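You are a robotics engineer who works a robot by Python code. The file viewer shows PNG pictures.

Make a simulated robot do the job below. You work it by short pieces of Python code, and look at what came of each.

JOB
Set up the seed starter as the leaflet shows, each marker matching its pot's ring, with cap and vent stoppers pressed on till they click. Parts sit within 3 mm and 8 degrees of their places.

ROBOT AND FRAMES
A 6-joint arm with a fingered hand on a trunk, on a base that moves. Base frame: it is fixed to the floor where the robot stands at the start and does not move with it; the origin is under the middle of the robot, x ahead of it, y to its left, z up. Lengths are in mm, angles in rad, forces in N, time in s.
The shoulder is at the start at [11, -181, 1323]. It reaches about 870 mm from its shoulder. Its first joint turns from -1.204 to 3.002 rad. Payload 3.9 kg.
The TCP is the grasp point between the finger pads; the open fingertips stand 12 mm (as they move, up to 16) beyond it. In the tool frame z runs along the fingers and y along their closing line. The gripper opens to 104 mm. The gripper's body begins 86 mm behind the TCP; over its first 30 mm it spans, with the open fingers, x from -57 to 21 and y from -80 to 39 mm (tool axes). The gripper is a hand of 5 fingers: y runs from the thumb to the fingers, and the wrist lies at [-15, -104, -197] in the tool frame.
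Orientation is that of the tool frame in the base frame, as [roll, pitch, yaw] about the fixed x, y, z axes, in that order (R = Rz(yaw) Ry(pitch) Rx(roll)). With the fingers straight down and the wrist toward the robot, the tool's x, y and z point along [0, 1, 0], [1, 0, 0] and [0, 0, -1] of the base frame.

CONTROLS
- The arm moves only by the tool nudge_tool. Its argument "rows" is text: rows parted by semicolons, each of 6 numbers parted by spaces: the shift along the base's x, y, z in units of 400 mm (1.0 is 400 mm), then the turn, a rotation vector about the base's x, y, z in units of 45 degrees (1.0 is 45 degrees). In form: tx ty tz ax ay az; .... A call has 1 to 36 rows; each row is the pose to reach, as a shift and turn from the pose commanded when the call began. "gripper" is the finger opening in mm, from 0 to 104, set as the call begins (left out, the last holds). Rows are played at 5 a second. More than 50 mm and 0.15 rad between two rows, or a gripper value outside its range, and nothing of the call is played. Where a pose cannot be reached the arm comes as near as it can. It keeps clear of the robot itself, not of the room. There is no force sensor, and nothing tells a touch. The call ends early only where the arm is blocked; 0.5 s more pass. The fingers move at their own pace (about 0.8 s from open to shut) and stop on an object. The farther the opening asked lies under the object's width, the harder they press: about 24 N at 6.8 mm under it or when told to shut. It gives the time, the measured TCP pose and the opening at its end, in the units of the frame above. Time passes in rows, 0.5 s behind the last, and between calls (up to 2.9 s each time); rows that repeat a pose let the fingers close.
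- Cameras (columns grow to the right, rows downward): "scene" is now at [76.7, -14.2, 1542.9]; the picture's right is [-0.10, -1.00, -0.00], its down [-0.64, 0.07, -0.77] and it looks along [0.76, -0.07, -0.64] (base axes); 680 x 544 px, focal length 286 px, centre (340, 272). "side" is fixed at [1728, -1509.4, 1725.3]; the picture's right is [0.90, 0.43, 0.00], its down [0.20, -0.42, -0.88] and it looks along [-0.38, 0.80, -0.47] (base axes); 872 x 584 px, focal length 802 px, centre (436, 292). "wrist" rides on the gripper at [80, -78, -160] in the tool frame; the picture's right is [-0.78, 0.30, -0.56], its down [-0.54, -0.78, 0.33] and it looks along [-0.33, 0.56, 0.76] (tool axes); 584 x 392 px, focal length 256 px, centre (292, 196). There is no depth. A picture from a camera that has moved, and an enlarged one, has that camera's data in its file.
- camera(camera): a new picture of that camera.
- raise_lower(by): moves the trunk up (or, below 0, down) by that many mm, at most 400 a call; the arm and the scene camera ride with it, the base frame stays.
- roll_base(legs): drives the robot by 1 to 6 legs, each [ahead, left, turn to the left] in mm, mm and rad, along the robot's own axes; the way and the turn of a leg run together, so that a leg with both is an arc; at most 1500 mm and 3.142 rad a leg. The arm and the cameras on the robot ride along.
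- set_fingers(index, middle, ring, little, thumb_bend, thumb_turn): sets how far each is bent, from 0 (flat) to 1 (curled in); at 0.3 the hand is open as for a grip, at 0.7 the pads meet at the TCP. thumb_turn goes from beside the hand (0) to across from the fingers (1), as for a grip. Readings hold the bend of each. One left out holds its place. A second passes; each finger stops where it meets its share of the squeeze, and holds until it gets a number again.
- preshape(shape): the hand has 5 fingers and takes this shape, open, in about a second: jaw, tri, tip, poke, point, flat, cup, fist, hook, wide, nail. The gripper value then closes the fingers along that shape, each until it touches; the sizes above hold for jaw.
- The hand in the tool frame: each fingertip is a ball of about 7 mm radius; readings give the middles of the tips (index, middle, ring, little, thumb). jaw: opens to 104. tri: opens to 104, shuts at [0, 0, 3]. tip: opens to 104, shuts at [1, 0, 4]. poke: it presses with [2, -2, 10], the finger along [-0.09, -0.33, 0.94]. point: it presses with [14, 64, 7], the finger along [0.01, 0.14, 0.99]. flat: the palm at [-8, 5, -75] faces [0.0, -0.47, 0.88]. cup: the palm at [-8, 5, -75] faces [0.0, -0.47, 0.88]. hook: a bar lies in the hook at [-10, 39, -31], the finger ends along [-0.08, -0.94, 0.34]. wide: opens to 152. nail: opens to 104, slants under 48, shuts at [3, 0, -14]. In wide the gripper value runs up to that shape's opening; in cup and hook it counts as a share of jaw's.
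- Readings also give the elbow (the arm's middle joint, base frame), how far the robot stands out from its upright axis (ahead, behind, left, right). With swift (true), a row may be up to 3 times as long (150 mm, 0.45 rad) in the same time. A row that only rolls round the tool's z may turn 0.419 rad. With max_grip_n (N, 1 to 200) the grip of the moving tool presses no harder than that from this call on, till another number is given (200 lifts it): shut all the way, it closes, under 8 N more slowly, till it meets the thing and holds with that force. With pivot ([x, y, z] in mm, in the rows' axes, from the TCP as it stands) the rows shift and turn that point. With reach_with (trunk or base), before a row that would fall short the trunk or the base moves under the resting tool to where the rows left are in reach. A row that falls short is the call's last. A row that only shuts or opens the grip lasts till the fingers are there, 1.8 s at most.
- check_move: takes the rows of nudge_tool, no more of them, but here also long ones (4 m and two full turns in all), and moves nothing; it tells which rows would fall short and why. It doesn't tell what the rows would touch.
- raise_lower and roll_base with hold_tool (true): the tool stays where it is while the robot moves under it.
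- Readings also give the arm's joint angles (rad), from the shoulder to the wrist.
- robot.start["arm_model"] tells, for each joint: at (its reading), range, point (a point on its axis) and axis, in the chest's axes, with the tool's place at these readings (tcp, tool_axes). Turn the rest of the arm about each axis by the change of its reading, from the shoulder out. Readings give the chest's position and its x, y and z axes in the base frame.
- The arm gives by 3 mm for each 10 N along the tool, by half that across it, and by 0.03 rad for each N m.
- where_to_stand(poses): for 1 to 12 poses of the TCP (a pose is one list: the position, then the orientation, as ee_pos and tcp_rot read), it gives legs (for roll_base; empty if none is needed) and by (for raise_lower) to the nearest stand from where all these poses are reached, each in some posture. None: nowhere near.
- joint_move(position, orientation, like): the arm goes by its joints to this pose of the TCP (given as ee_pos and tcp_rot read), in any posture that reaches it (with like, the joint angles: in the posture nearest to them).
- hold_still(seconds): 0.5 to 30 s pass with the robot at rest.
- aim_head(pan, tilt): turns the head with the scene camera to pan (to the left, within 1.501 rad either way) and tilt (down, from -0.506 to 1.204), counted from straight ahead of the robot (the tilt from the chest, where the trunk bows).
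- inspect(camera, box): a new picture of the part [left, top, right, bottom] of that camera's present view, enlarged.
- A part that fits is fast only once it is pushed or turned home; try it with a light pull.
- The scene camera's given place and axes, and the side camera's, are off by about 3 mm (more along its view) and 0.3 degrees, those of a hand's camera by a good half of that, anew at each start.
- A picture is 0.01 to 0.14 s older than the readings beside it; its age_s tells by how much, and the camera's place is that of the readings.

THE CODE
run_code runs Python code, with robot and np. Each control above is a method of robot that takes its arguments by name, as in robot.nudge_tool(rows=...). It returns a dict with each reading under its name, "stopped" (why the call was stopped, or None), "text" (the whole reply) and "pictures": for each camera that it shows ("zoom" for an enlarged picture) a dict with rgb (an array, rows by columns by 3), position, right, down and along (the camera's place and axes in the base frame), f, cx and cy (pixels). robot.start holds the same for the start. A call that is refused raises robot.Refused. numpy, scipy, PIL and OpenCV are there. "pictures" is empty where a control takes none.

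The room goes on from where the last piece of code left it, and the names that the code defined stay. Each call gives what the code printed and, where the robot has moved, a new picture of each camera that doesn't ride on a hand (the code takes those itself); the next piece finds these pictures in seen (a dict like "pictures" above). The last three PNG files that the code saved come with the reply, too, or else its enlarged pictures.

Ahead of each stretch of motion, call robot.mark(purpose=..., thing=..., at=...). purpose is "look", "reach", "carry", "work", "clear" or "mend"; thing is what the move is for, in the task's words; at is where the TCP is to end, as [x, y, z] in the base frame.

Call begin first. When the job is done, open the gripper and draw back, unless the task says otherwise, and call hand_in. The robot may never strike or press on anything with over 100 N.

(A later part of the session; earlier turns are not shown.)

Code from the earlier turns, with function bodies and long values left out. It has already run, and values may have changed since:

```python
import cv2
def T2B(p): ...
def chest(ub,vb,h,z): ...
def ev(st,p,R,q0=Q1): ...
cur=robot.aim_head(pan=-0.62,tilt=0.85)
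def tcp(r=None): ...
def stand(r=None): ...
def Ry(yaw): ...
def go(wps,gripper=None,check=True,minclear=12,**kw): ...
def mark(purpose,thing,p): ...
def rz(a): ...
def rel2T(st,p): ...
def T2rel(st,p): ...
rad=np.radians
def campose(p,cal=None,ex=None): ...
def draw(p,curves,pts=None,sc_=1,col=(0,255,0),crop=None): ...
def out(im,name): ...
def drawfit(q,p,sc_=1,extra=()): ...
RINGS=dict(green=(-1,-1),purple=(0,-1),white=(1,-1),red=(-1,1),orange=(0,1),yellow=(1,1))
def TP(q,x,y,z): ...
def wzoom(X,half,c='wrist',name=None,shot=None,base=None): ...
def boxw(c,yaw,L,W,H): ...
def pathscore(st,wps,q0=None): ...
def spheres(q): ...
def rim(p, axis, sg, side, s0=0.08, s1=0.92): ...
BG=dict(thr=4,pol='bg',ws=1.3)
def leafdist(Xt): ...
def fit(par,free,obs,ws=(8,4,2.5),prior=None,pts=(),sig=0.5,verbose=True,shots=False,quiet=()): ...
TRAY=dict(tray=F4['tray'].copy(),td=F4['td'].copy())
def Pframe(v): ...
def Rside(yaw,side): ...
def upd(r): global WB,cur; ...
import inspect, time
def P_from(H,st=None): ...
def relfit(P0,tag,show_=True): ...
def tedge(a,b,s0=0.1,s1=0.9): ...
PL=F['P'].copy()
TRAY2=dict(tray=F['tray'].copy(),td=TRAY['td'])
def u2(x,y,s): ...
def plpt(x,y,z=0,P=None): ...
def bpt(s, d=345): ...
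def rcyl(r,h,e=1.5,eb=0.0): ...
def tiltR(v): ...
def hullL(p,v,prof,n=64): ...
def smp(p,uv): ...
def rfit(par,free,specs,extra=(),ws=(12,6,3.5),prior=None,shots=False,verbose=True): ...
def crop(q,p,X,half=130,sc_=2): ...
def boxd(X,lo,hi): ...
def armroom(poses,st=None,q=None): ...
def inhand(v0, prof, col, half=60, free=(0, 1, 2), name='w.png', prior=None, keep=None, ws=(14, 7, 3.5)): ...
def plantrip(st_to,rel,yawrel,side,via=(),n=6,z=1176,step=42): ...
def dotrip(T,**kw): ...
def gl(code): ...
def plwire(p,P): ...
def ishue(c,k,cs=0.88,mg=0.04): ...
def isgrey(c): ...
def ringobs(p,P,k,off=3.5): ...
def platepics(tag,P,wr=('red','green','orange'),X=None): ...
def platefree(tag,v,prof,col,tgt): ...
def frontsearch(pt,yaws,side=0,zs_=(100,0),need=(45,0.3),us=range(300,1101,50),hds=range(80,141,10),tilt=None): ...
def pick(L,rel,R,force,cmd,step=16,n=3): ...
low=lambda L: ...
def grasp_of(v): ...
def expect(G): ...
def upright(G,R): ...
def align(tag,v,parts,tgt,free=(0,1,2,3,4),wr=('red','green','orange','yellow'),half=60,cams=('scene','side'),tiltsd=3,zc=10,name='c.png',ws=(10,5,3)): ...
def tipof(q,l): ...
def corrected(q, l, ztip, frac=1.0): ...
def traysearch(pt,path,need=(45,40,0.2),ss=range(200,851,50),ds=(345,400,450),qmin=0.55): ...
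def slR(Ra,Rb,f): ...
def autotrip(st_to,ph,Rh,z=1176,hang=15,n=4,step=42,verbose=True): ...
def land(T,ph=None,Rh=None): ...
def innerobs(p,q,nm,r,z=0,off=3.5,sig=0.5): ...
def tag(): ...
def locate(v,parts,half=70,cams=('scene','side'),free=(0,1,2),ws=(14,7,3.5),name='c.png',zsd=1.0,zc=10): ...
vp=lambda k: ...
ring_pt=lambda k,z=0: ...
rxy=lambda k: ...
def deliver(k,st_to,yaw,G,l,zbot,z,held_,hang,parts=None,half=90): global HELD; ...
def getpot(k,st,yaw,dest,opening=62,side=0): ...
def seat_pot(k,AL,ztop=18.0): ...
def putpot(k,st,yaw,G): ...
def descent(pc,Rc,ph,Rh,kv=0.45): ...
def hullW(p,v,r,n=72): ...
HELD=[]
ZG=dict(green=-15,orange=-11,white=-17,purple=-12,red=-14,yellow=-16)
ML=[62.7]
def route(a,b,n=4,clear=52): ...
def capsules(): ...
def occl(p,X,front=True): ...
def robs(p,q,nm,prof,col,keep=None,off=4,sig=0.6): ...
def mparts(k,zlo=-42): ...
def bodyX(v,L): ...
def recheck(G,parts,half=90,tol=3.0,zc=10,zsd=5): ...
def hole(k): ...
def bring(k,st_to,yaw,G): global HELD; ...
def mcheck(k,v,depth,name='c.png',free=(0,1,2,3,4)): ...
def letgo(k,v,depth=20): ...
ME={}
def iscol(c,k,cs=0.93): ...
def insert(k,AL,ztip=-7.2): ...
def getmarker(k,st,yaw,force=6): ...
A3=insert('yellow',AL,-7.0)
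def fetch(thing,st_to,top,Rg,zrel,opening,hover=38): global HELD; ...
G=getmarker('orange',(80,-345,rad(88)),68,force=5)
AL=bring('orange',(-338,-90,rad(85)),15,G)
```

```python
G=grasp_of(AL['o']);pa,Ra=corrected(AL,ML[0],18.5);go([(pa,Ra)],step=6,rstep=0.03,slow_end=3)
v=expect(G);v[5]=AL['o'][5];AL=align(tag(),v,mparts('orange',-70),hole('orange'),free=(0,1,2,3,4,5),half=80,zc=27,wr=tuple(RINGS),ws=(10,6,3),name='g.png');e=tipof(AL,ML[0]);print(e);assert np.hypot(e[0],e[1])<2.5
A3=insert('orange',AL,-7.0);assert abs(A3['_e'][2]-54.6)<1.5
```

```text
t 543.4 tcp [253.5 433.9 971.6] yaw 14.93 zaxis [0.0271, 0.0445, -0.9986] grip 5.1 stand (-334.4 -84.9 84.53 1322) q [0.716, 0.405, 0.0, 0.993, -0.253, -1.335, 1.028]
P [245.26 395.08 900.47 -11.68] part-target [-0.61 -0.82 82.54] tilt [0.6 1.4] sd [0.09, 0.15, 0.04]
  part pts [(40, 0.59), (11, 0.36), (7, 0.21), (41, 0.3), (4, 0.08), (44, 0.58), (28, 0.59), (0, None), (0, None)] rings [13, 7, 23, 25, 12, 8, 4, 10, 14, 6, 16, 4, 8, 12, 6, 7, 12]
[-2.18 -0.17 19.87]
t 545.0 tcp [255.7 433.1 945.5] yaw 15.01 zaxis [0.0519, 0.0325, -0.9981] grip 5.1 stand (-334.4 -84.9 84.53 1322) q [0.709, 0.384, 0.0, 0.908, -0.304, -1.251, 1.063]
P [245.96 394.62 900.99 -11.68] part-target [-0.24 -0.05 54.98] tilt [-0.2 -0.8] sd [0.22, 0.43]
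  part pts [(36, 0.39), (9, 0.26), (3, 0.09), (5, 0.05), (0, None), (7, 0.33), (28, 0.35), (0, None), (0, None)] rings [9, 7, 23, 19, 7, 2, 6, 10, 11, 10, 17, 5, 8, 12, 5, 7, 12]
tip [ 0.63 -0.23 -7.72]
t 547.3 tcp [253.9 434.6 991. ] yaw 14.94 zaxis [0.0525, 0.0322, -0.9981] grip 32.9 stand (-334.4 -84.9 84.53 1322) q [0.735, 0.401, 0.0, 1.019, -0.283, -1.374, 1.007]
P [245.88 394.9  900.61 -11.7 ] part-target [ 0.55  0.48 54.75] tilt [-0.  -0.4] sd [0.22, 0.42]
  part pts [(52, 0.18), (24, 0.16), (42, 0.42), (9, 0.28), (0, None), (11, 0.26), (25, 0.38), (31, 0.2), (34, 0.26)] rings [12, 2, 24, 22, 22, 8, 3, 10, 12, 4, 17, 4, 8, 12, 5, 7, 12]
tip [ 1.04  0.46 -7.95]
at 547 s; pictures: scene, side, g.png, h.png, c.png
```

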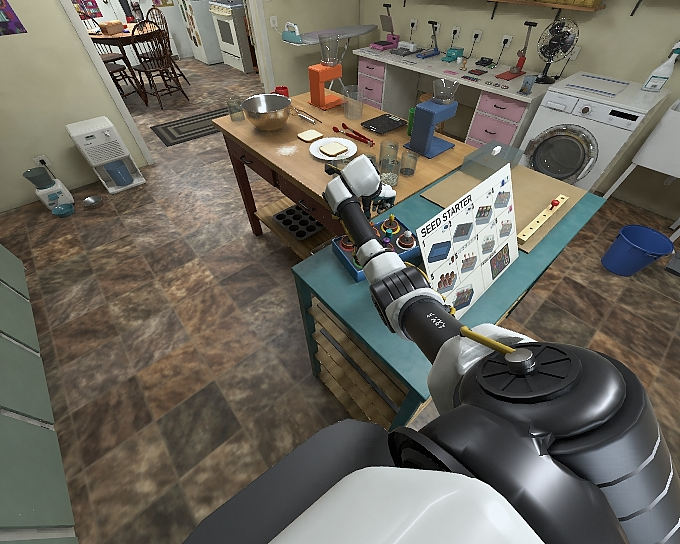

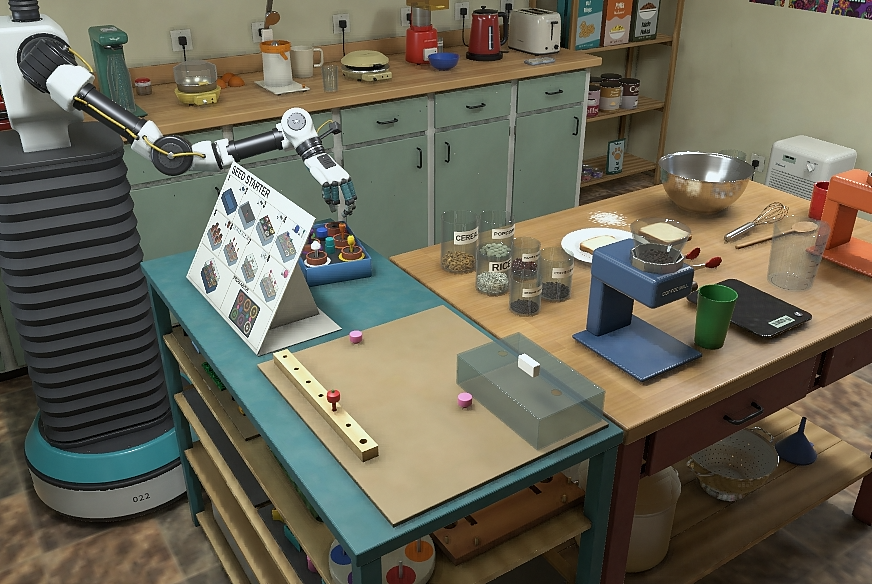

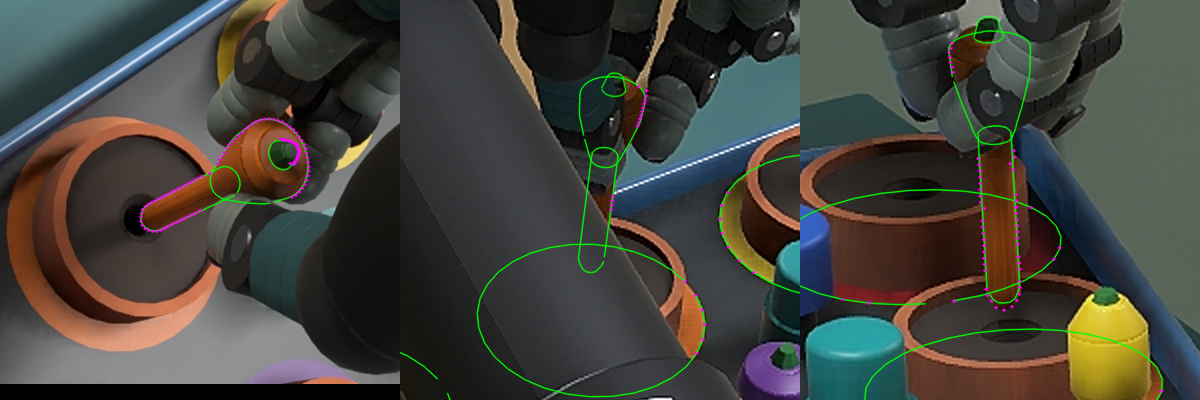

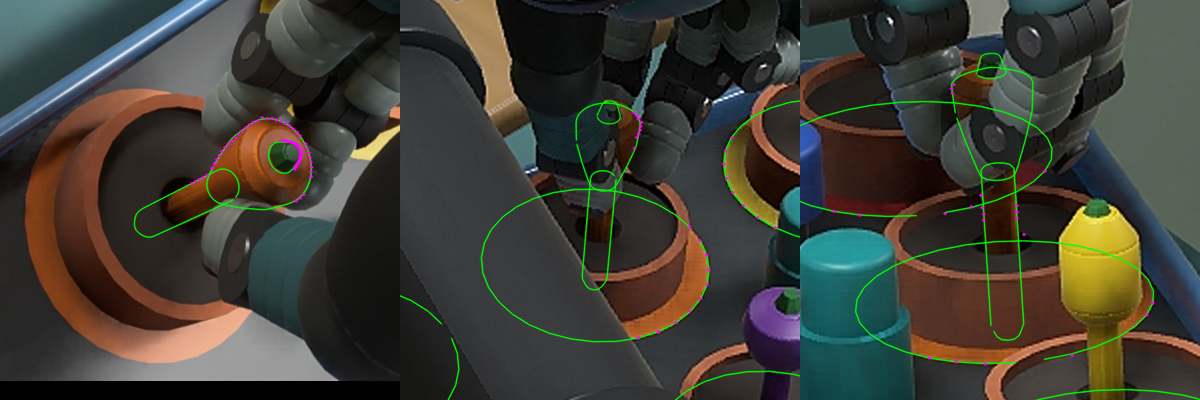

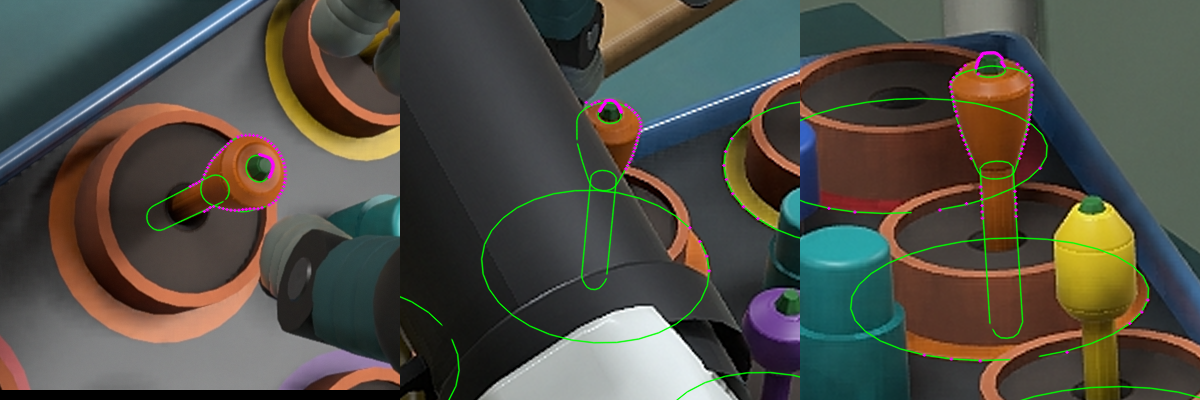

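```python
G=getmarker('red',(225,-345,rad(88)),62,force=6)
AL=bring('red',(-292,-185,rad(95)),28,G)
```

```text
trip (0.25, 0.5, 0.45, 7, 8, [46.97, 94.68, 0.34], [50.0, 37.0, 185.0, 336.0], [189.67, 138.01, 0.37], 677) True
t 549.3 tcp [ 274.1  409.6 1177.4] yaw 36.69 zaxis [0.0209, 0.0208, -0.9996] grip 40.9 stand (-334.4 -84.9 84.53 1322) q [0.923, 0.607, 0.0, 1.316, 0.08, -1.689, 0.485]
t 556.0 tcp [ 801.1  185.7 1177.6] yaw 40.04 zaxis [0.0198, 0.0181, -0.9996] grip 40.9 stand (217.2 -341.0 88.02 1322) q [0.923, 0.607, 0.0, 1.318, 0.08, -1.691, 0.487]
clear [ 50.  44. 185. 336.] None
t 558.8 tcp [857.3 114.6 960.1] yaw 61.73 zaxis [-0.0045, -0.0011, -1.0] grip 40.9 stand (217.2 -341.0 88.02 1322) q [0.297, 0.892, 0.0, 1.309, 0.675, -1.07, 0.29]
  part [856.17 115.31 930.58   0.     0.  ] hand corr [-1.2 -0.7  1.8] in tool [ 0.54  1.45 31.3 ] [(51, 2.24), (47, 0.49), (53, 1.52), (0, None), (11, 0.34), (13, 0.08), (24, 0.63), (30, 0.18), (33, 0.43)]
t 560.2 tcp [857.5 114.8 917.3] yaw 62.16 zaxis [0.0003, 0.0078, -1.0] grip 40.9 stand (217.2 -341.0 88.02 1322) q [0.307, 0.822, 0.0, 1.201, 0.642, -0.972, 0.22]
t 562.2 tcp [857.4 114.5 917.1] yaw 62.16 zaxis [0.0008, 0.0078, -1.0] grip 13.7 stand (217.2 -341.0 88.02 1322) q [0.305, 0.822, 0.0, 1.203, 0.641, -0.972, 0.222]
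   tips [[8.9, 15.0, 3.9], [-8.6, 11.8, 2.9], [-0.5, -15.6, 3.2]] [0.63, 0.67, 0.98, 0.99, 0.64, 1.0]
t 563.5 tcp [858.4 113.6 959.7] yaw 62.13 zaxis [0.0008, 0.0079, -1.0] grip 15.2 stand (217.2 -341.0 88.02 1322) q [0.29, 0.897, 0.0, 1.311, 0.682, -1.054, 0.281]
  part [852.4  116.99 974.41  -3.7   -4.36] hand corr [-0.4  0.5  0.2] in tool [  6.36   0.05 -14.48] [(27, 0.68), (32, 0.65), (7, 0.89), (29, 0.59), (45, 0.35), (47, 0.1), (26, 0.35), (24, 0.43), (0, None)]
Traceback (most recent call last):
  File "code167", line 1, in <module>
    G=getmarker('red',(225,-345,rad(88)),62,force=6)
AssertionError
at 564 s; pictures: scene, side, g.png
```

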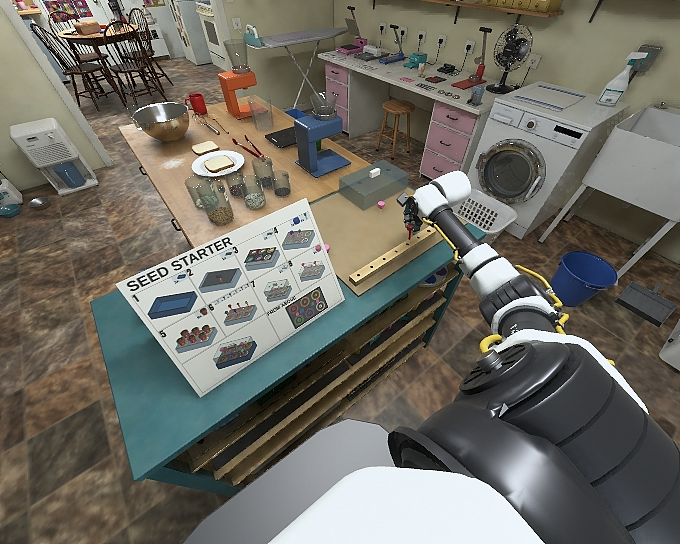

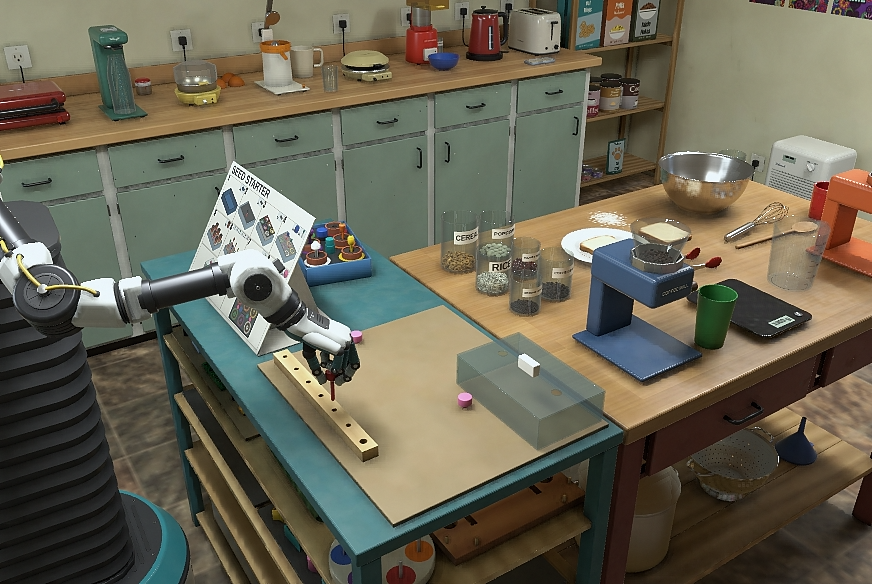

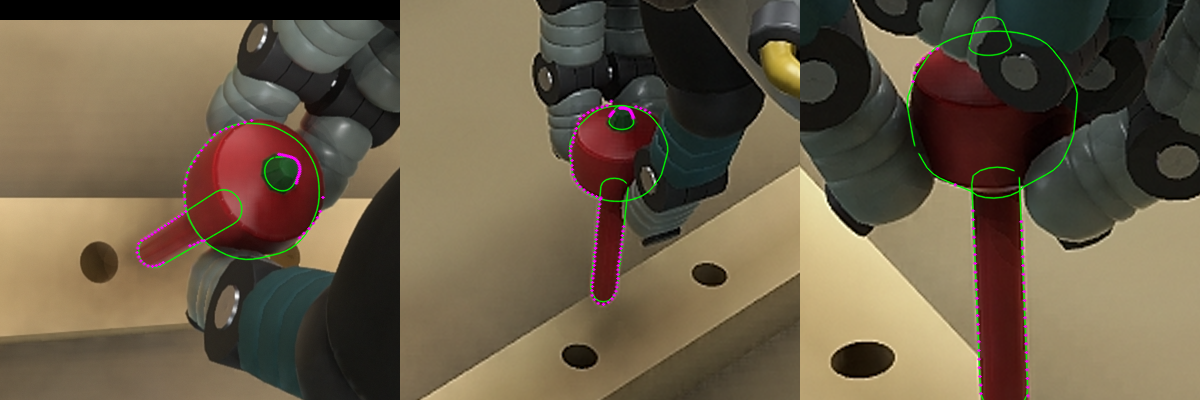

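```python
G=dict(rel=np.array([6.3,0.1,-14.5]),ax=tcp()[1].T@tiltR([0,0,0,-3.7,-4.4])[:,2])
G=recheck(G,mparts('red',-70),70,tol=3.5,zc=25,zsd=0.5)
AL=bring('red',(-292,-185,rad(95)),28,G)
```

```text
in hand [  6.    0.5 -14.1] was [  6.3   0.1 -14.5] axis change 0.3 [41, 28, 26]
trip (0.75, 0.5, 0.45, 9, 8, [184.74, 142.55, 0.33], [51.0, 28.0, 187.0, 374.0], [74.5, 88.67, 0.35], 561) True
t 566.0 tcp [ 786.9  202.4 1204.8] yaw 41.73 zaxis [-0.0102, 0.046, -0.9989] grip 15.4 stand (217.2 -341.0 88.02 1322) q [1.021, 0.567, 0.0, 1.267, 0.068, -1.709, 0.452]
  in hand [  6.1   1.  -13.6] was [  6.    0.5 -14.1] axis change 0.4 [39, 38, 26]
t 570.9 tcp [ 211.   423.2 1205.2] yaw 48.59 zaxis [-0.0154, 0.0493, -0.9987] grip 11.8 stand (-283.5 -188.6 95.30 1322) q [1.018, 0.569, 0.0, 1.272, 0.07, -1.705, 0.456]
clear [ 51.  36. 187. 374.] None
  in hand [  5.6   0.1 -13.8] was [  6.    0.5 -14.1] axis change 1.5 [44, 36, 26]
t 573.2 tcp [177.1 448.8 971.9] yaw 28.00 zaxis [-0.0171, 0.0743, -0.9971] grip 11.8 stand (-283.4 -188.7 95.30 1322) q [0.747, 0.367, 0.0, 0.969, -0.243, -1.302, 1.012]
P [245.81 395.15 900.82 -11.7 ] part-target [-1.09 -1.03 84.75] tilt [0.3 0.2] sd [0.09, 0.14, 0.04]
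  part pts [(26, 0.67), (19, 0.4), (23, 0.37), (36, 0.44), (0, None), (41, 0.31), (26, 0.33), (0, None), (30, 1.67)] rings [13, 11, 0, 22, 2, 0, 3, 15, 5, 4, 17, 17, 4, 8, 12, 6, 8, 12]
tip [-1.26 -0.7  22.05]
at 573 s; pictures: scene, side, h.png, c.png
```

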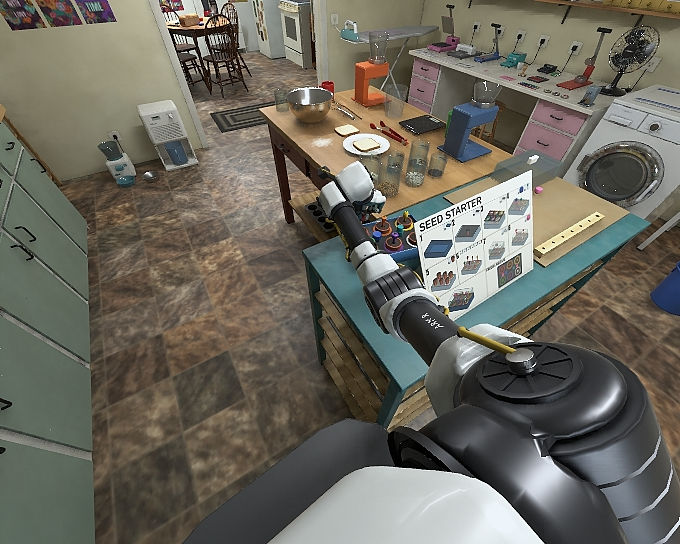

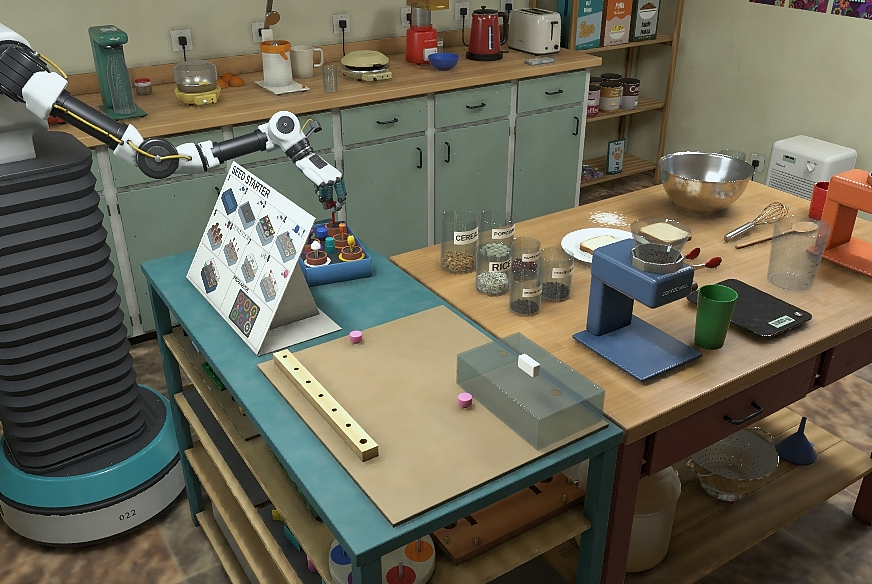

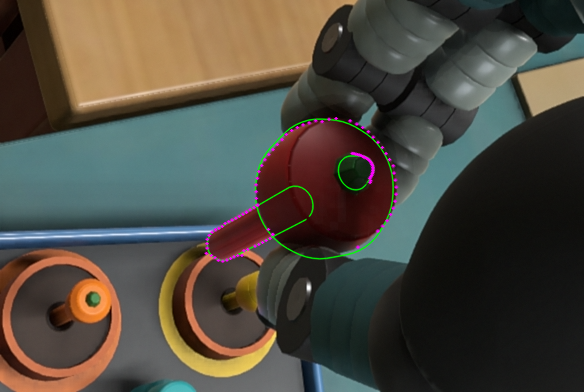

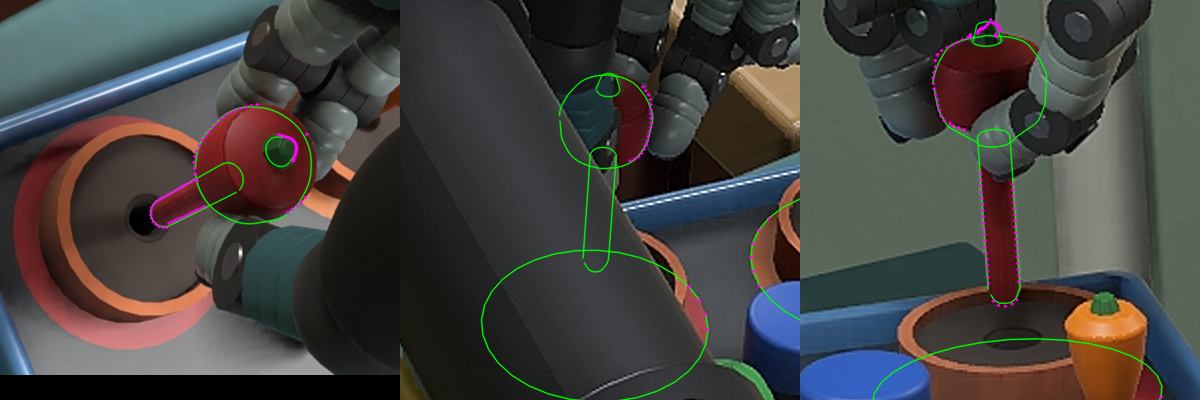

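```python
A3=insert('red',AL,-7.0);print({k:v.round(1).tolist() for k,v in ME.items()})
zd=wzoom([997,430,905],95,'side',shot='dd1');out(draw(zd,boxw([997,430,936],0,238,148,68),sc_=1.5),'h.png')
z=wzoom([997,430,945],25,'side');out(z['rgb'],'g.png')
```

```text
t 575.0 tcp [178.6 449.1 941.4] yaw 28.05 zaxis [-0.0115, 0.067, -0.9977] grip 14.9 stand (-283.4 -188.7 95.30 1322) q [0.745, 0.354, 0.0, 0.876, -0.271, -1.216, 1.042]
P [245.38 394.92 900.22 -11.69] part-target [ 0.58  1.37 57.14] tilt [-1.7  0.8] sd [0.28, 0.46]
  part pts [(32, 0.9), (15, 0.32), (23, 1.2), (0, None), (0, None), (2, 0.46), (27, 0.28), (0, None), (2, 1.01)] rings [16, 9, 0, 21, 1, 0, 6, 15, 4, 5, 17, 17, 4, 8, 12, 6, 8, 12]
tip [-0.26 -0.52 -5.52]
t 577.3 tcp [178.5 449.7 989. ] yaw 28.14 zaxis [-0.0108, 0.0685, -0.9976] grip 41.7 stand (-283.4 -188.7 95.30 1322) q [0.768, 0.37, 0.0, 0.986, -0.246, -1.339, 0.99]
P [245.87 395.03 900.91 -11.68] part-target [-0.68 -0.51 54.62] tilt [ 0.3 -0.3] sd [0.26, 0.42]
  part pts [(46, 0.55), (0, None), (46, 0.42), (0, None), (0, None), (8, 0.25), (21, 0.23), (0, None), (34, 0.37)] rings [13, 8, 3, 23, 13, 1, 0, 10, 5, 0, 17, 17, 4, 8, 12, 6, 8, 12]
tip [-0.32 -0.17 -8.08]
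{'white': [-0.6, 0.1, 54.5, 0.1, 0.1], 'purple': [-0.1, 0.7, 54.8, -0.2, 0.1], 'green': [0.9, 0.8, 54.8, 0.4, -0.2], 'yellow': [-0.7, 0.2, 54.7, -0.1, -0.4], 'orange': [0.6, 0.5, 54.8, -0.0, -0.4], 'red': [-0.7, -0.5, 54.6, 0.3, -0.3]}
at 577 s; pictures: scene, side, c.png, h.png, g.png
```

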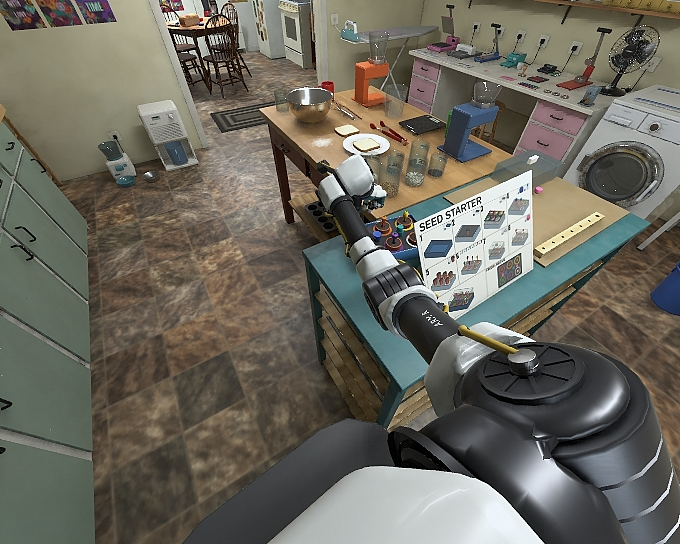

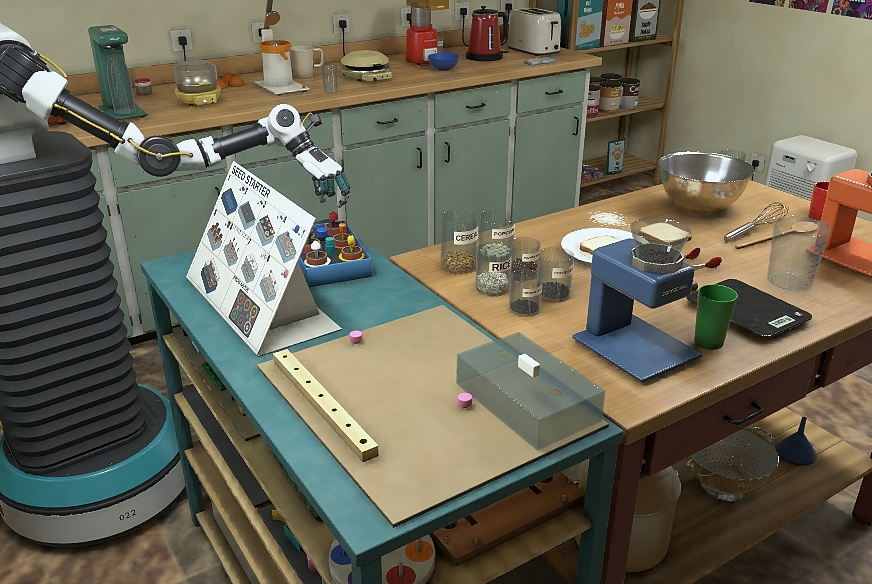

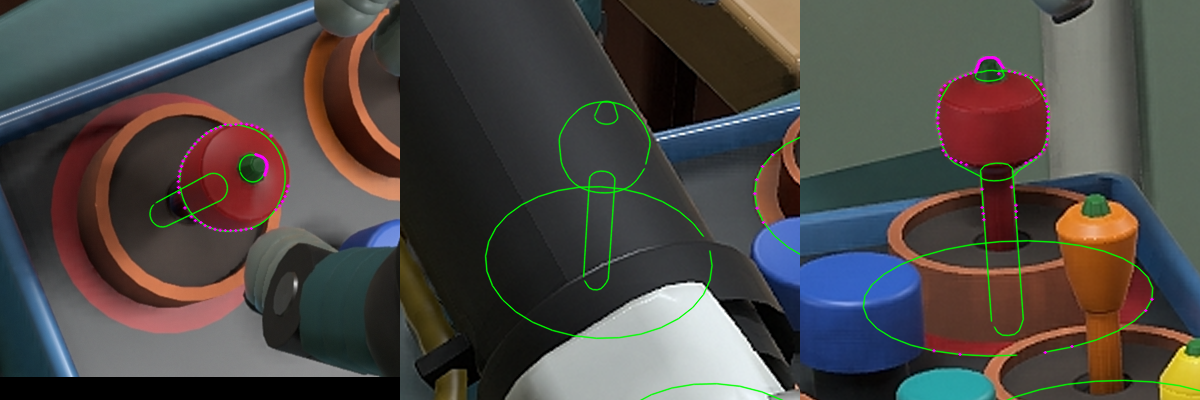

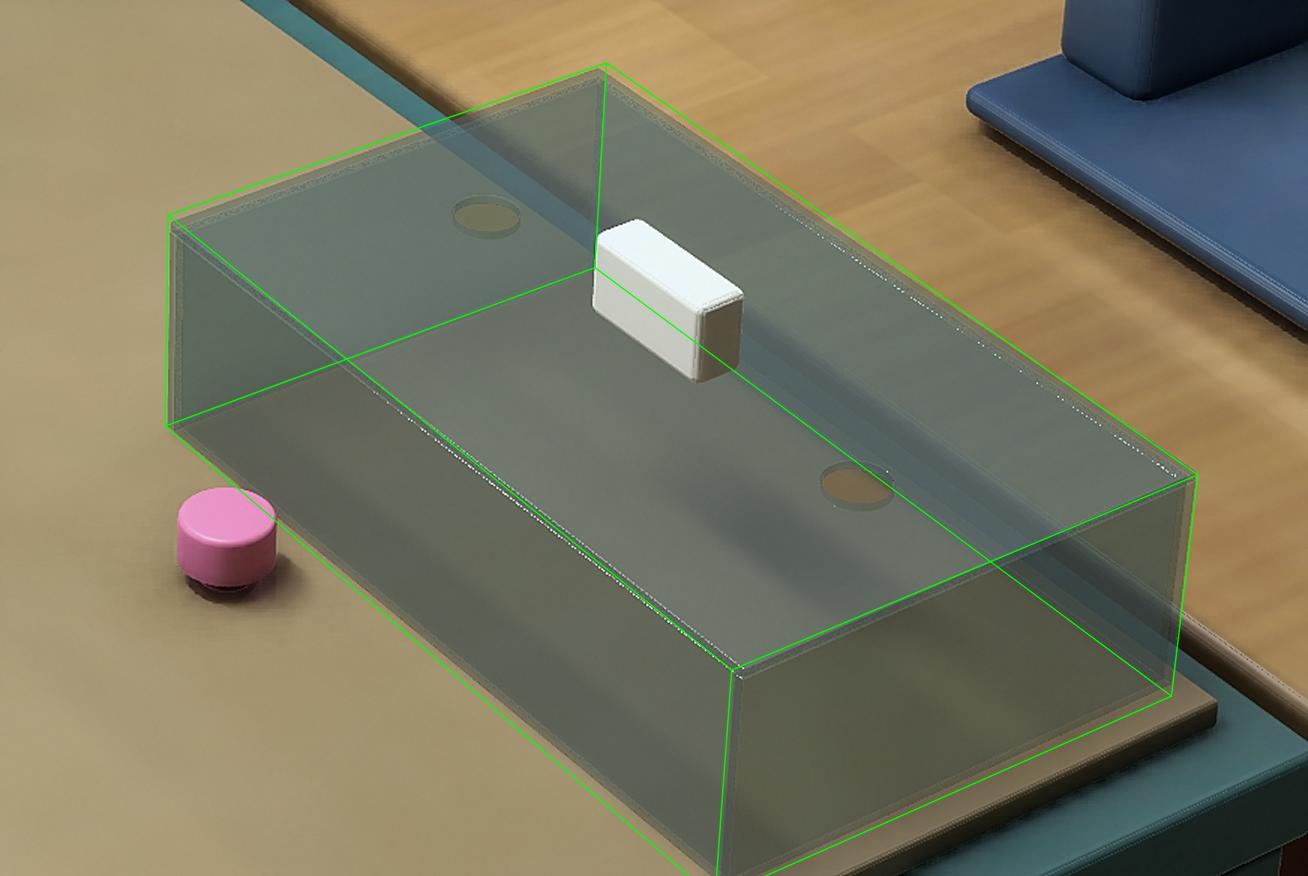

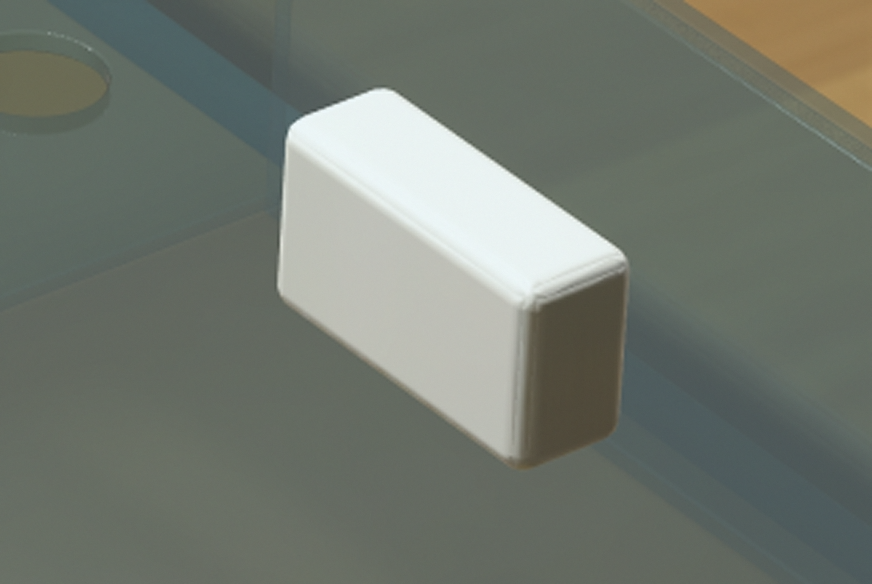

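```python
def DP(q,x,y,z,nm='D'):
    c,R=Pframe(q[nm]);return c+R@np.array([x,y,z],float)
def dc(i,j,top): return lambda q:DP(q,i*q['dd'][0],j*q['dd'][1],0 if top else -q['dd'][2])[None]
def hc(i,j,top): return lambda q:DP(q,i*q['hd'][0],j*q['hd'][1],q['hd'][2] if top else 0)[None]
P_=[(zd,dc(-1,-1,1),[u2(170.5,222,1.5)],1),(zd,dc(-1,1,1),[u2(604,68.5,1.5)],1),(zd,dc(1,1,1),[u2(1195,477,1.5)],1),(zd,dc(1,-1,1),[u2(738,679,1.5)],1),(zd,dc(-1,-1,0),[u2(168.5,426,1.5)],1),(zd,dc(1,1,0),[u2(1169,680,1.5)],1),
 (zd,lambda q:DP(q,-q['vx'][0],0,0)[None],[u2(487,213.5,1.5)],1),(zd,lambda q:DP(q,q['vx'][0],0,0)[None],[u2(857,481.5,1.5)],1),
 (z,hc(-1,-1,1),[(287,128)],3),(z,hc(-1,1,1),[(386,83)],3),(z,hc(1,1,1),[(633,257)],3),(z,hc(1,-1,1),[(527,305)],3),(z,hc(1,-1,0),[(518,472)],3),(z,hc(1,1,0),[(619,432)],3),(z,hc(-1,-1,0),[(277,298)],3)]
DM=fit(dict(D=[997,430,935,0,0,0],dd=[119,74,67],hd=[22,7,20],vx=[75]),[('D',[0,1,2,3]),'dd','hd','vx'],[],ws=(1,1,1),pts=P_,prior={'dd':lambda q:np.array([(q['D'][2]-q['dd'][2]-868.3)/0.1])})
print('vent dia',68/1.5*((DP(DM,-75,0,0)-campose(zd)[0])@campose(zd)[1][:,2])/zd['f'])
HELD=[];hp=DP(DM,0,0,13.5)
r=frontsearch(hp,[90],zs_=(150,50,0),us=range(400,1101,50),need=(45,0.2),hds=range(80,141,10));print(*r[:6],sep='\n')
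for yw in (78.3,):
    r=traysearch(plpt(0,0),[(z_,Ry(yw)) for z_ in(1120,1080,1050,1020,1000,982)],need=(10,30,0.1),ss=range(300,1001,50));print(*r[:5],sep='\n');print(max(r,key=lambda x:x[4][0]))
```

```text
D [995.1  432.24 933.33   0.66   0.     0.  ] +- [0.39, 0.33, 0.36, 0.08]
dd [118.21  73.84  65.03] +- [0.22, 0.19, 0.35]
hd [21.05  7.26 23.93] +- [0.16, 0.15, 0.24]
vx [75.09] +- [0.35]
res []
vent dia 18.266878487162963
(820, 700, 120, 90, [327.64, 137.04, 0.67, 0.78], [526.0, -644.0])
(870, 750, 120, 90, [326.79, 124.58, 0.62, 0.88], [551.0, -601.0])
(910, 750, 130, 90, [328.74, 144.49, 0.75, 1.11], [438.0, -687.0])
(920, 800, 120, 90, [326.77, 112.97, 0.58, 0.92], [576.0, -558.0])
(960, 800, 130, 90, [329.66, 135.61, 0.63, 1.15], [470.0, -649.0])
(970, 850, 120, 90, [327.08, 99.6, 0.57, 0.91], [601.0, -514.0])
(320, -264, -223, 85, [14.61, 121.13, 0.62, 0.66], [660.0, -454.0])
(402, -306, -258, 105, [18.36, 153.47, 0.63, 0.66], [488.0, -702.0])
(440, -316, -138, 75, [12.24, 107.63, 0.55, 0.81], [660.0, -405.0])
(452, -340, -211, 105, [12.88, 156.57, 0.72, 0.91], [434.0, -723.0])
(482, -367, -160, 95, [12.42, 147.5, 0.62, 0.89], [499.0, -659.0])
(608, -434, -118, 95, [34.28, 162.31, 0.52, 0.56], [452.0, -722.0])
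at 577 s; pictures: none, as the robot has not moved
```

```python
def limiter(st,p,R):
    o=ev(st,np.array(p,float),R)
    if o is None:return None
    c,Rc=chest(*st);S=spheres(o[2]);X=S[:,:3]@Rc.T+c;d=leafdist(X)-S[:,3];i=d.argmin();return round(d[i]),i,X[i].round().tolist(),S[i,3],o[2].round(2).tolist()
for st in [(-365,220,rad(42),1322),(-365,220,rad(42),1420),(-345,350,rad(30),1322),(-400,-120,rad(90),1322),(-340,-120,rad(90),1420)]:
    print(st[:2],round(np.degrees(st[2])),st[3])
    for z_ in (1150,1080,1030,982):print('  ',z_,limiter(st,[*PL[:2],z_],Ry(78.3)))
pp=T2B(rel2T(stand(),[500,-400,1900]));w_=robot.where_to_stand(poses=[[*map(float,pp),*map(float,cur['tcp_rot'])]]);print(w_['text'])
pp=T2B(rel2T(stand(),[500,-400,1500]));w_=robot.where_to_stand(poses=[[*map(float,pp),*map(float,cur['tcp_rot'])]]);print(w_['text'])
print(robot.start['text'][:1500])
```

```text
(-365, 220) 42 1322
   1150 (34, np.int64(9), [79.0, 218.0, 1178.0], np.float64(55.0), [0.86, 0.33, 0.0, 1.6, 0.72, -1.89, -0.39])
   1080 (35, np.int64(9), [61.0, 204.0, 1134.0], np.float64(55.0), [0.73, 0.33, 0.0, 1.59, 0.7, -1.75, -0.45])
   1030 (28, np.int64(11), [89.0, 233.0, 1147.0], np.float64(37.0), [0.65, 0.31, 0.0, 1.55, 0.68, -1.65, -0.51])
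   982 (18, np.int64(12), [104.0, 250.0, 1134.0], np.float64(37.0), [0.59, 0.3, 0.0, 1.48, 0.66, -1.54, -0.57])
(-365, 220) 42 1420
   1150 (79, np.int64(9), [54.0, 200.0, 1217.0], np.float64(55.0), [0.68, 0.32, 0.0, 1.57, 0.69, -1.69, -0.48])
   1080 (75, np.int64(9), [37.0, 192.0, 1183.0], np.float64(55.0), [0.59, 0.3, 0.0, 1.48, 0.66, -1.54, -0.57])
   1030 (59, np.int64(12), [99.0, 249.0, 1200.0], np.float64(37.0), [0.55, 0.28, 0.0, 1.39, 0.65, -1.43, -0.64])
   982 (33, np.int64(19), [247.0, 282.0, 1174.0], np.float64(45.0), [0.53, 0.26, 0.0, 1.27, 0.65, -1.31, -0.71])
(-345, 350) 30 1322
   1150 (32, np.int64(9), [79.0, 241.0, 1170.0], np.float64(55.0), [0.8, 0.36, 0.0, 1.73, 0.9, -1.98, -0.44])
   1080 (38, np.int64(9), [57.0, 232.0, 1127.0], np.float64(55.0), [0.66, 0.35, 0.0, 1.72, 0.86, -1.84, -0.52])
   1030 (39, np.int64(11), [85.0, 256.0, 1142.0], np.float64(37.0), [0.58, 0.34, 0.0, 1.68, 0.82, -1.75, -0.6])
   982 (33, np.int64(19), [247.0, 282.0, 1175.0], np.float64(45.0), [0.52, 0.32, 0.0, 1.62, 0.79, -1.65, -0.67])
(-400, -120) 90 1322
   1150 (104, np.int64(9), [83.0, 135.0, 1242.0], np.float64(55.0), [0.98, 0.87, 0.0, 0.98, 0.7, -1.46, -0.27])
   1080 (81, np.int64(12), [126.0, 202.0, 1238.0], np.float64(37.0), [0.81, 0.87, 0.0, 0.98, 0.77, -1.31, -0.26])
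   1030 (49, np.int64(12), [123.0, 200.0, 1204.0], np.float64(37.0), [0.75, 0.85, 0.0, 0.92, 0.78, -1.21, -0.29])
   982 (20, np.int64(13), [136.0, 231.0, 1178.0], np.float64(37.0), [0.74, 0.81, 0.0, 0.82, 0.79, -1.1, -0.36])
(-340, -120) 90 1420
   1150 (107, np.int64(27), [235.0, 341.0, 1150.0], np.float64(15.0), [0.55, 0.87, 0.0, 1.3, 0.79, -1.3, -0.01])
   1080 (96, np.int64(12), [145.0, 179.0, 1250.0], np.float64(37.0), [0.49, 0.81, 0.0, 1.2, 0.76, -1.15, -0.07])
   1030 (59, np.int64(14), [160.0, 245.0, 1225.0], np.float64(45.0), [0.48, 0.75, 0.0, 1.09, 0.74, -1.04, -0.14])
   982 (26, np.int64(14), [157.0, 251.0, 1188.0], np.float64(45.0), [0.52, 0.69, 0.0, 0.93, 0.73, -0.93, -0.23])
legs: None
by: None
legs: [[150.0, 75.0, 0.0]]
by: 0.0
t: 0.0
ee_pos: [441.4, -405.3, 1066.0]
tcp_rot: [-3.141, -0.001, 1.571]
grip_width: 103.7
shape: jaw
bend: [0.3, 0.3, 0.3, 0.3, 0.3, 0.97]
fingertips: [[6.5, 58.6, 2.5], [-10.6, 58.8, 3.9], [-27.7, 59.1, 0.1], [-43.1, 57.4, -19.4], [-0.1, -59.4, 1.7]]
joint angles: [-0.061, 1.26, 0.0, 2.138, 0.922, -1.133, 0.6]
elbow: [35.4, -497.4, 1219.4]
trunk travel left (down, up): [-425.0, 32.0]
robot x, y, heading: [3.1, 0.5, 0.002]
stands out: [517.0, 284.0, 284.0, 578.0]
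chest position: [-29.6, -4.9, 1322.1]
chest axes: [[1.0, 0.0, -0.0036], [0.0, 1.0, 0.0039], [0.0036, -0.0039, 1.0]]
head pan, tilt: [-0.098, 0.695]
at 577 s; pictures: scene, side
```

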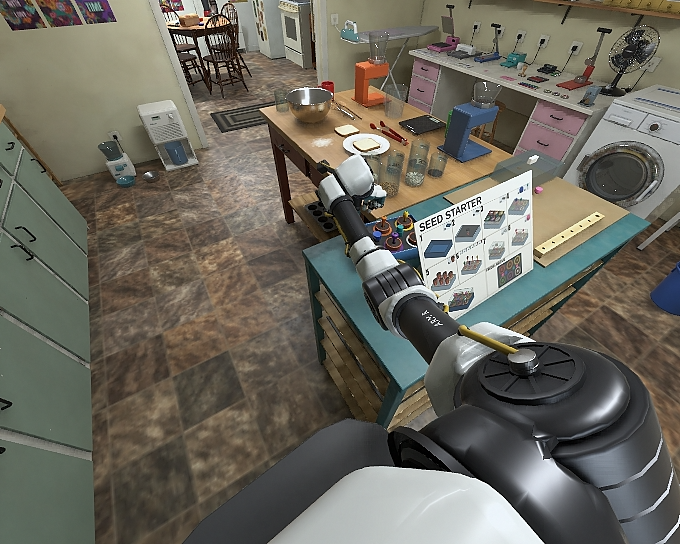

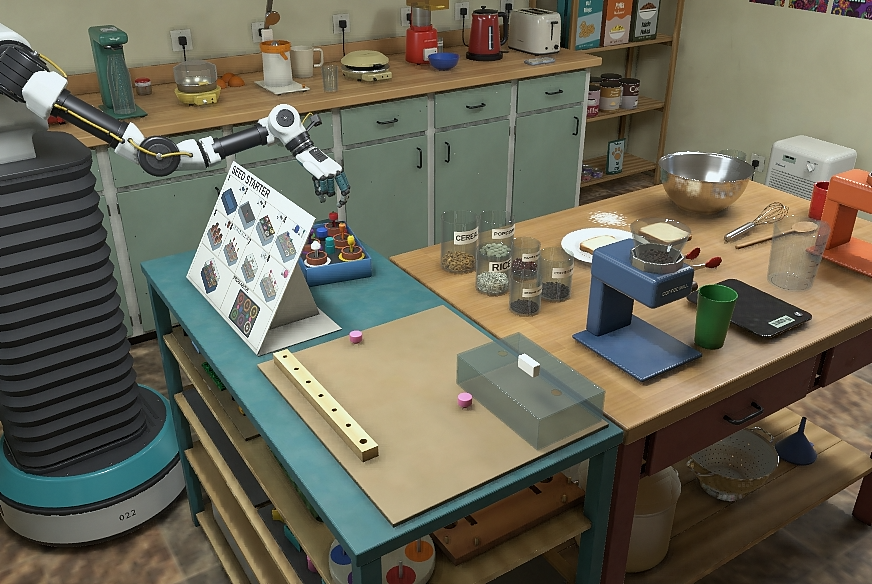

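```python
res=[]
for sd_ in (0,-8,8):
  for u in (-345,-400,-460,-520):
    for v_ in range(-150,451,60):
        for hd in range(20,111,10):
            st=(u,v_,rad(hd),1322);rel=T2rel(st,PL[:3])
            if not(350<rel[0]<760 and -760<rel[1]<-150):continue
            m=pathscore(st,[([*PL[:2],z_],Rside(78.3,sd_)) for z_ in(1150,1080,1030,1000,979)])
            if m is not None and m[1]>35 and m[2]>0.1 and m[3]>0.6:res.append((round(m[0]),sd_,u,v_,hd,m.round(2).tolist(),rel.round()[:2].tolist()))
res.sort(reverse=True)
for sd_ in (0,-8,8):print(*[x for x in res if x[1]==sd_ and x[0]>=28][:40:3],sep='\n')
```

```text
(31, 0, -400, 450, 40, [31.08, 145.24, 0.45, 1.56], [459.0, -457.0])
(31, 0, -400, 90, 40, [30.58, 102.95, 0.44, 0.62], [691.0, -181.0])
(31, 0, -460, 270, 50, [30.97, 123.72, 0.28, 1.2], [549.0, -460.0])
(31, 0, -460, 30, 70, [31.47, 139.18, 0.46, 0.75], [584.0, -538.0])
(30, 0, -400, 450, 30, [30.0, 106.99, 0.13, 1.4], [532.0, -371.0])
(30, 0, -400, 210, 30, [30.08, 69.51, 0.26, 0.95], [652.0, -163.0])
(30, 0, -460, 390, 40, [29.79, 125.38, 0.21, 1.15], [544.0, -450.0])
(30, 0, -460, 210, 40, [29.61, 115.46, 0.35, 0.68], [660.0, -312.0])
(30, 0, -520, 270, 60, [29.9, 150.79, 0.37, 0.89], [491.0, -601.0])
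(29, 0, -345, 450, 30, [29.27, 108.83, 0.19, 1.7], [484.0, -343.0])
(29, 0, -460, 450, 30, [28.79, 120.24, 0.16, 0.92], [584.0, -401.0])
(29, 0, -520, 450, 50, [28.64, 158.36, 0.29, 0.78], [450.0, -622.0])
(29, 0, -520, 330, 50, [28.96, 148.43, 0.31, 0.7], [542.0, -545.0])
(38, -8, -400, -30, 60, [37.83, 107.47, 0.56, 0.68], [691.0, -347.0])
(38, -8, -520, 90, 80, [37.98, 158.78, 0.64, 0.99], [433.0, -701.0])
(37, -8, -345, -30, 50, [37.31, 81.0, 0.36, 0.75], [705.0, -179.0])
(37, -8, -400, 330, 40, [37.16, 93.6, 0.22, 1.6], [537.0, -365.0])
(37, -8, -400, 90, 50, [37.44, 63.94, 0.34, 1.13], [649.0, -299.0])
(37, -8, -460, 330, 50, [37.23, 136.45, 0.43, 1.45], [504.0, -499.0])
(37, -8, -460, 90, 60, [37.25, 111.33, 0.43, 0.99], [617.0, -459.0])
(36, -8, -400, 390, 30, [35.72, 71.82, 0.14, 1.5], [562.0, -319.0])
(36, -8, -400, 210, 30, [35.6, 47.6, 0.28, 1.11], [652.0, -163.0])
(36, -8, -460, 390, 40, [35.66, 120.2, 0.29, 1.33], [544.0, -450.0])
(36, -8, -460, 210, 40, [35.5, 88.63, 0.36, 0.94], [660.0, -312.0])
(36, -8, -460, 30, 70, [36.37, 126.28, 0.48, 0.95], [584.0, -538.0])
(36, -8, -520, 210, 60, [36.03, 139.82, 0.44, 0.98], [543.0, -571.0])
(35, -8, -400, 390, 20, [34.67, 46.05, 0.12, 1.29], [609.0, -216.0])
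at 577 s; pictures: none, as the robot has not moved
```

```python
tg=tag();pics,o=platepics(tg,PL,tuple(RINGS));zs,zd2=pics['scene'],pics['side']
zw=wzoom(TP(TRAY2,-105,55,908),110,base=WB,shot='w'+tg);zw2=wzoom(TP(TRAY2,-110,-50,908),110,base=WB,shot='w'+tg);zw3=wzoom(TP(TRAY2,30,75,908),90,base=WB,shot='w'+tg)
o2=o+[(zw,rim(zw,'x',1,1,0.04,0.3),BG),(zw,rim(zw,'y',-1,1,0.55,0.94),BG),(zw2,rim(zw2,'y',-1,1,0.06,0.45),BG),(zw2,rim(zw2,'x',-1,1,0.04,0.25),BG),(zw3,rim(zw3,'x',1,1,0.4,0.7),BG),
 (zd2,tedge((125.25,80,861),(125.25,-80,861),0.06,0.9),BG),(zd2,tedge((125.25,80.17,865),(125.25,80.17,903)),BG),(zs,tedge((125,-80.17,861),(-125,-80.17,861),0.45,0.7),BG)]
F=fit(dict(P=PL,tray=TRAY2['tray'],td=TRAY['td']),[('P',[0,1,2,3]),'tray'],o2,ws=(8,4,3),shots=True,prior={'tray':(TRAY2['tray'],[2.5,2.5,0.8])},quiet=('ex',),verbose=False)
print(F['P'],F['tray'],F['_res'][-8:]);print('plate - tray',rz(-rad(PL[3]))[:2,:2]@(F['P'][:2]-F['tray'][:2]),F['P'][3]-F['tray'][2])
out(np.hstack([drawfit(F,zw),drawfit(F,zw2)]),'c.png');out(drawfit(F,zd2),'d.png')
```

```text
[245.56 395.18 900.6  -11.69   0.     0.  ] [246.95 393.79 -12.71] [(20, 0.78), (10, 0.84), (11, 1.03), (12, 0.2), (2, 3.89), (20, 0.54), (20, 0.24), (3, 2.55)]
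plate - tray [-1.64  1.08] 1.018763936633075
at 577 s; pictures: c.png, d.png
```

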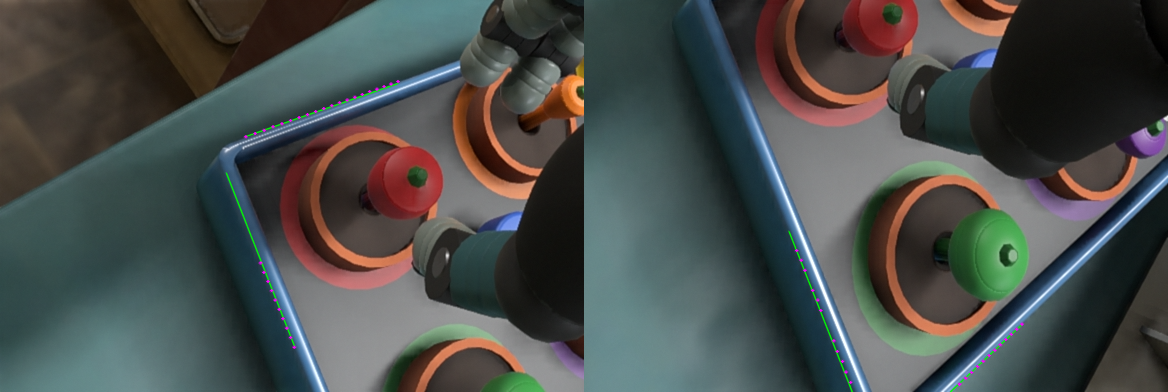

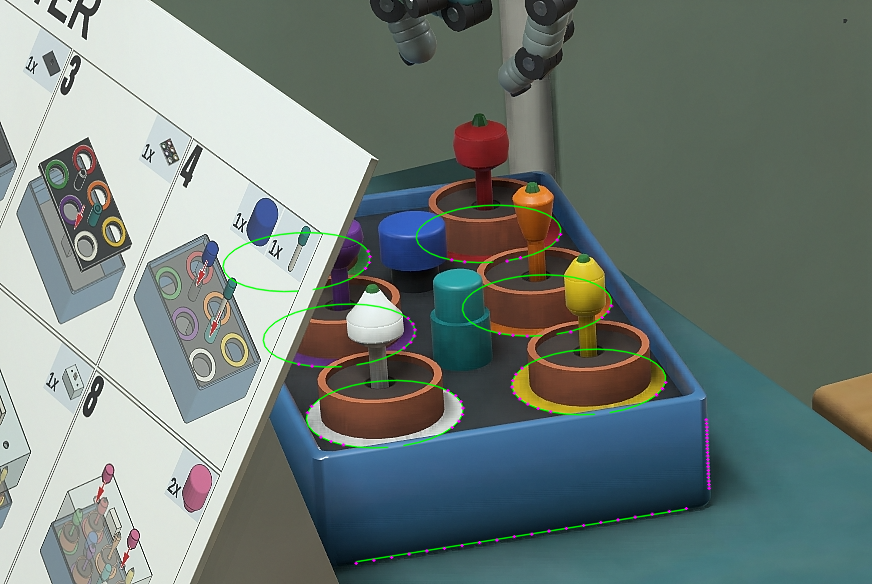

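```python
o2=o+[(zw,rim(zw,'x',1,1,0.04,0.3),BG),(zw,rim(zw,'y',-1,-1,0.5,0.9),{}),(zw2,rim(zw2,'y',-1,-1,0.1,0.5),{}),(zw2,rim(zw2,'x',-1,1,0.04,0.5),BG),
 (zd2,tedge((125.25,80,861),(125.25,-80,861),0.06,0.9),BG),(zd2,rim(zd2,'y',1,-1,0.1,0.9),{}),(zd2,rim(zd2,'x',1,1,0.6,0.96),BG),(zd2,rim(zd2,'x',-1,-1,0.85,0.96),{})]
t0_=np.array([245.6,394.8,-12.0])
F=fit(dict(P=PL,tray=t0_,td=TRAY['td']),[('P',[0,1,2,3]),'tray',('td',[2])],o2,ws=(5,3,2.5),shots=True,prior={'tray':(t0_,[2.5,2.5,0.8]),'td':lambda q:np.array([(q['td'][2]-q['P'][2]-8.2)/0.5])},quiet=('ex',),verbose=False)
print(F['P'],F['tray'],F['td'][2],F['_res'][-8:]);print('plate - tray',rz(-rad(PL[3]))[:2,:2]@(F['P'][:2]-F['tray'][:2]),F['P'][3]-F['tray'][2])
out(np.hstack([drawfit(F,zw),drawfit(F,zw2)]),'c.png')
```

```text
[246.55 394.89 901.56 -11.66   0.     0.  ] [246.3  394.79 -12.14] 909.3702000736058 [(20, 0.24), (14, 0.03), (18, 0.24), (14, 0.43), (20, 0.17), (17, 0.62), (20, 0.17), (19, 0.78)]
plate - tray [0.22 0.15] 0.4825757273724367
at 577 s; pictures: c.png
```

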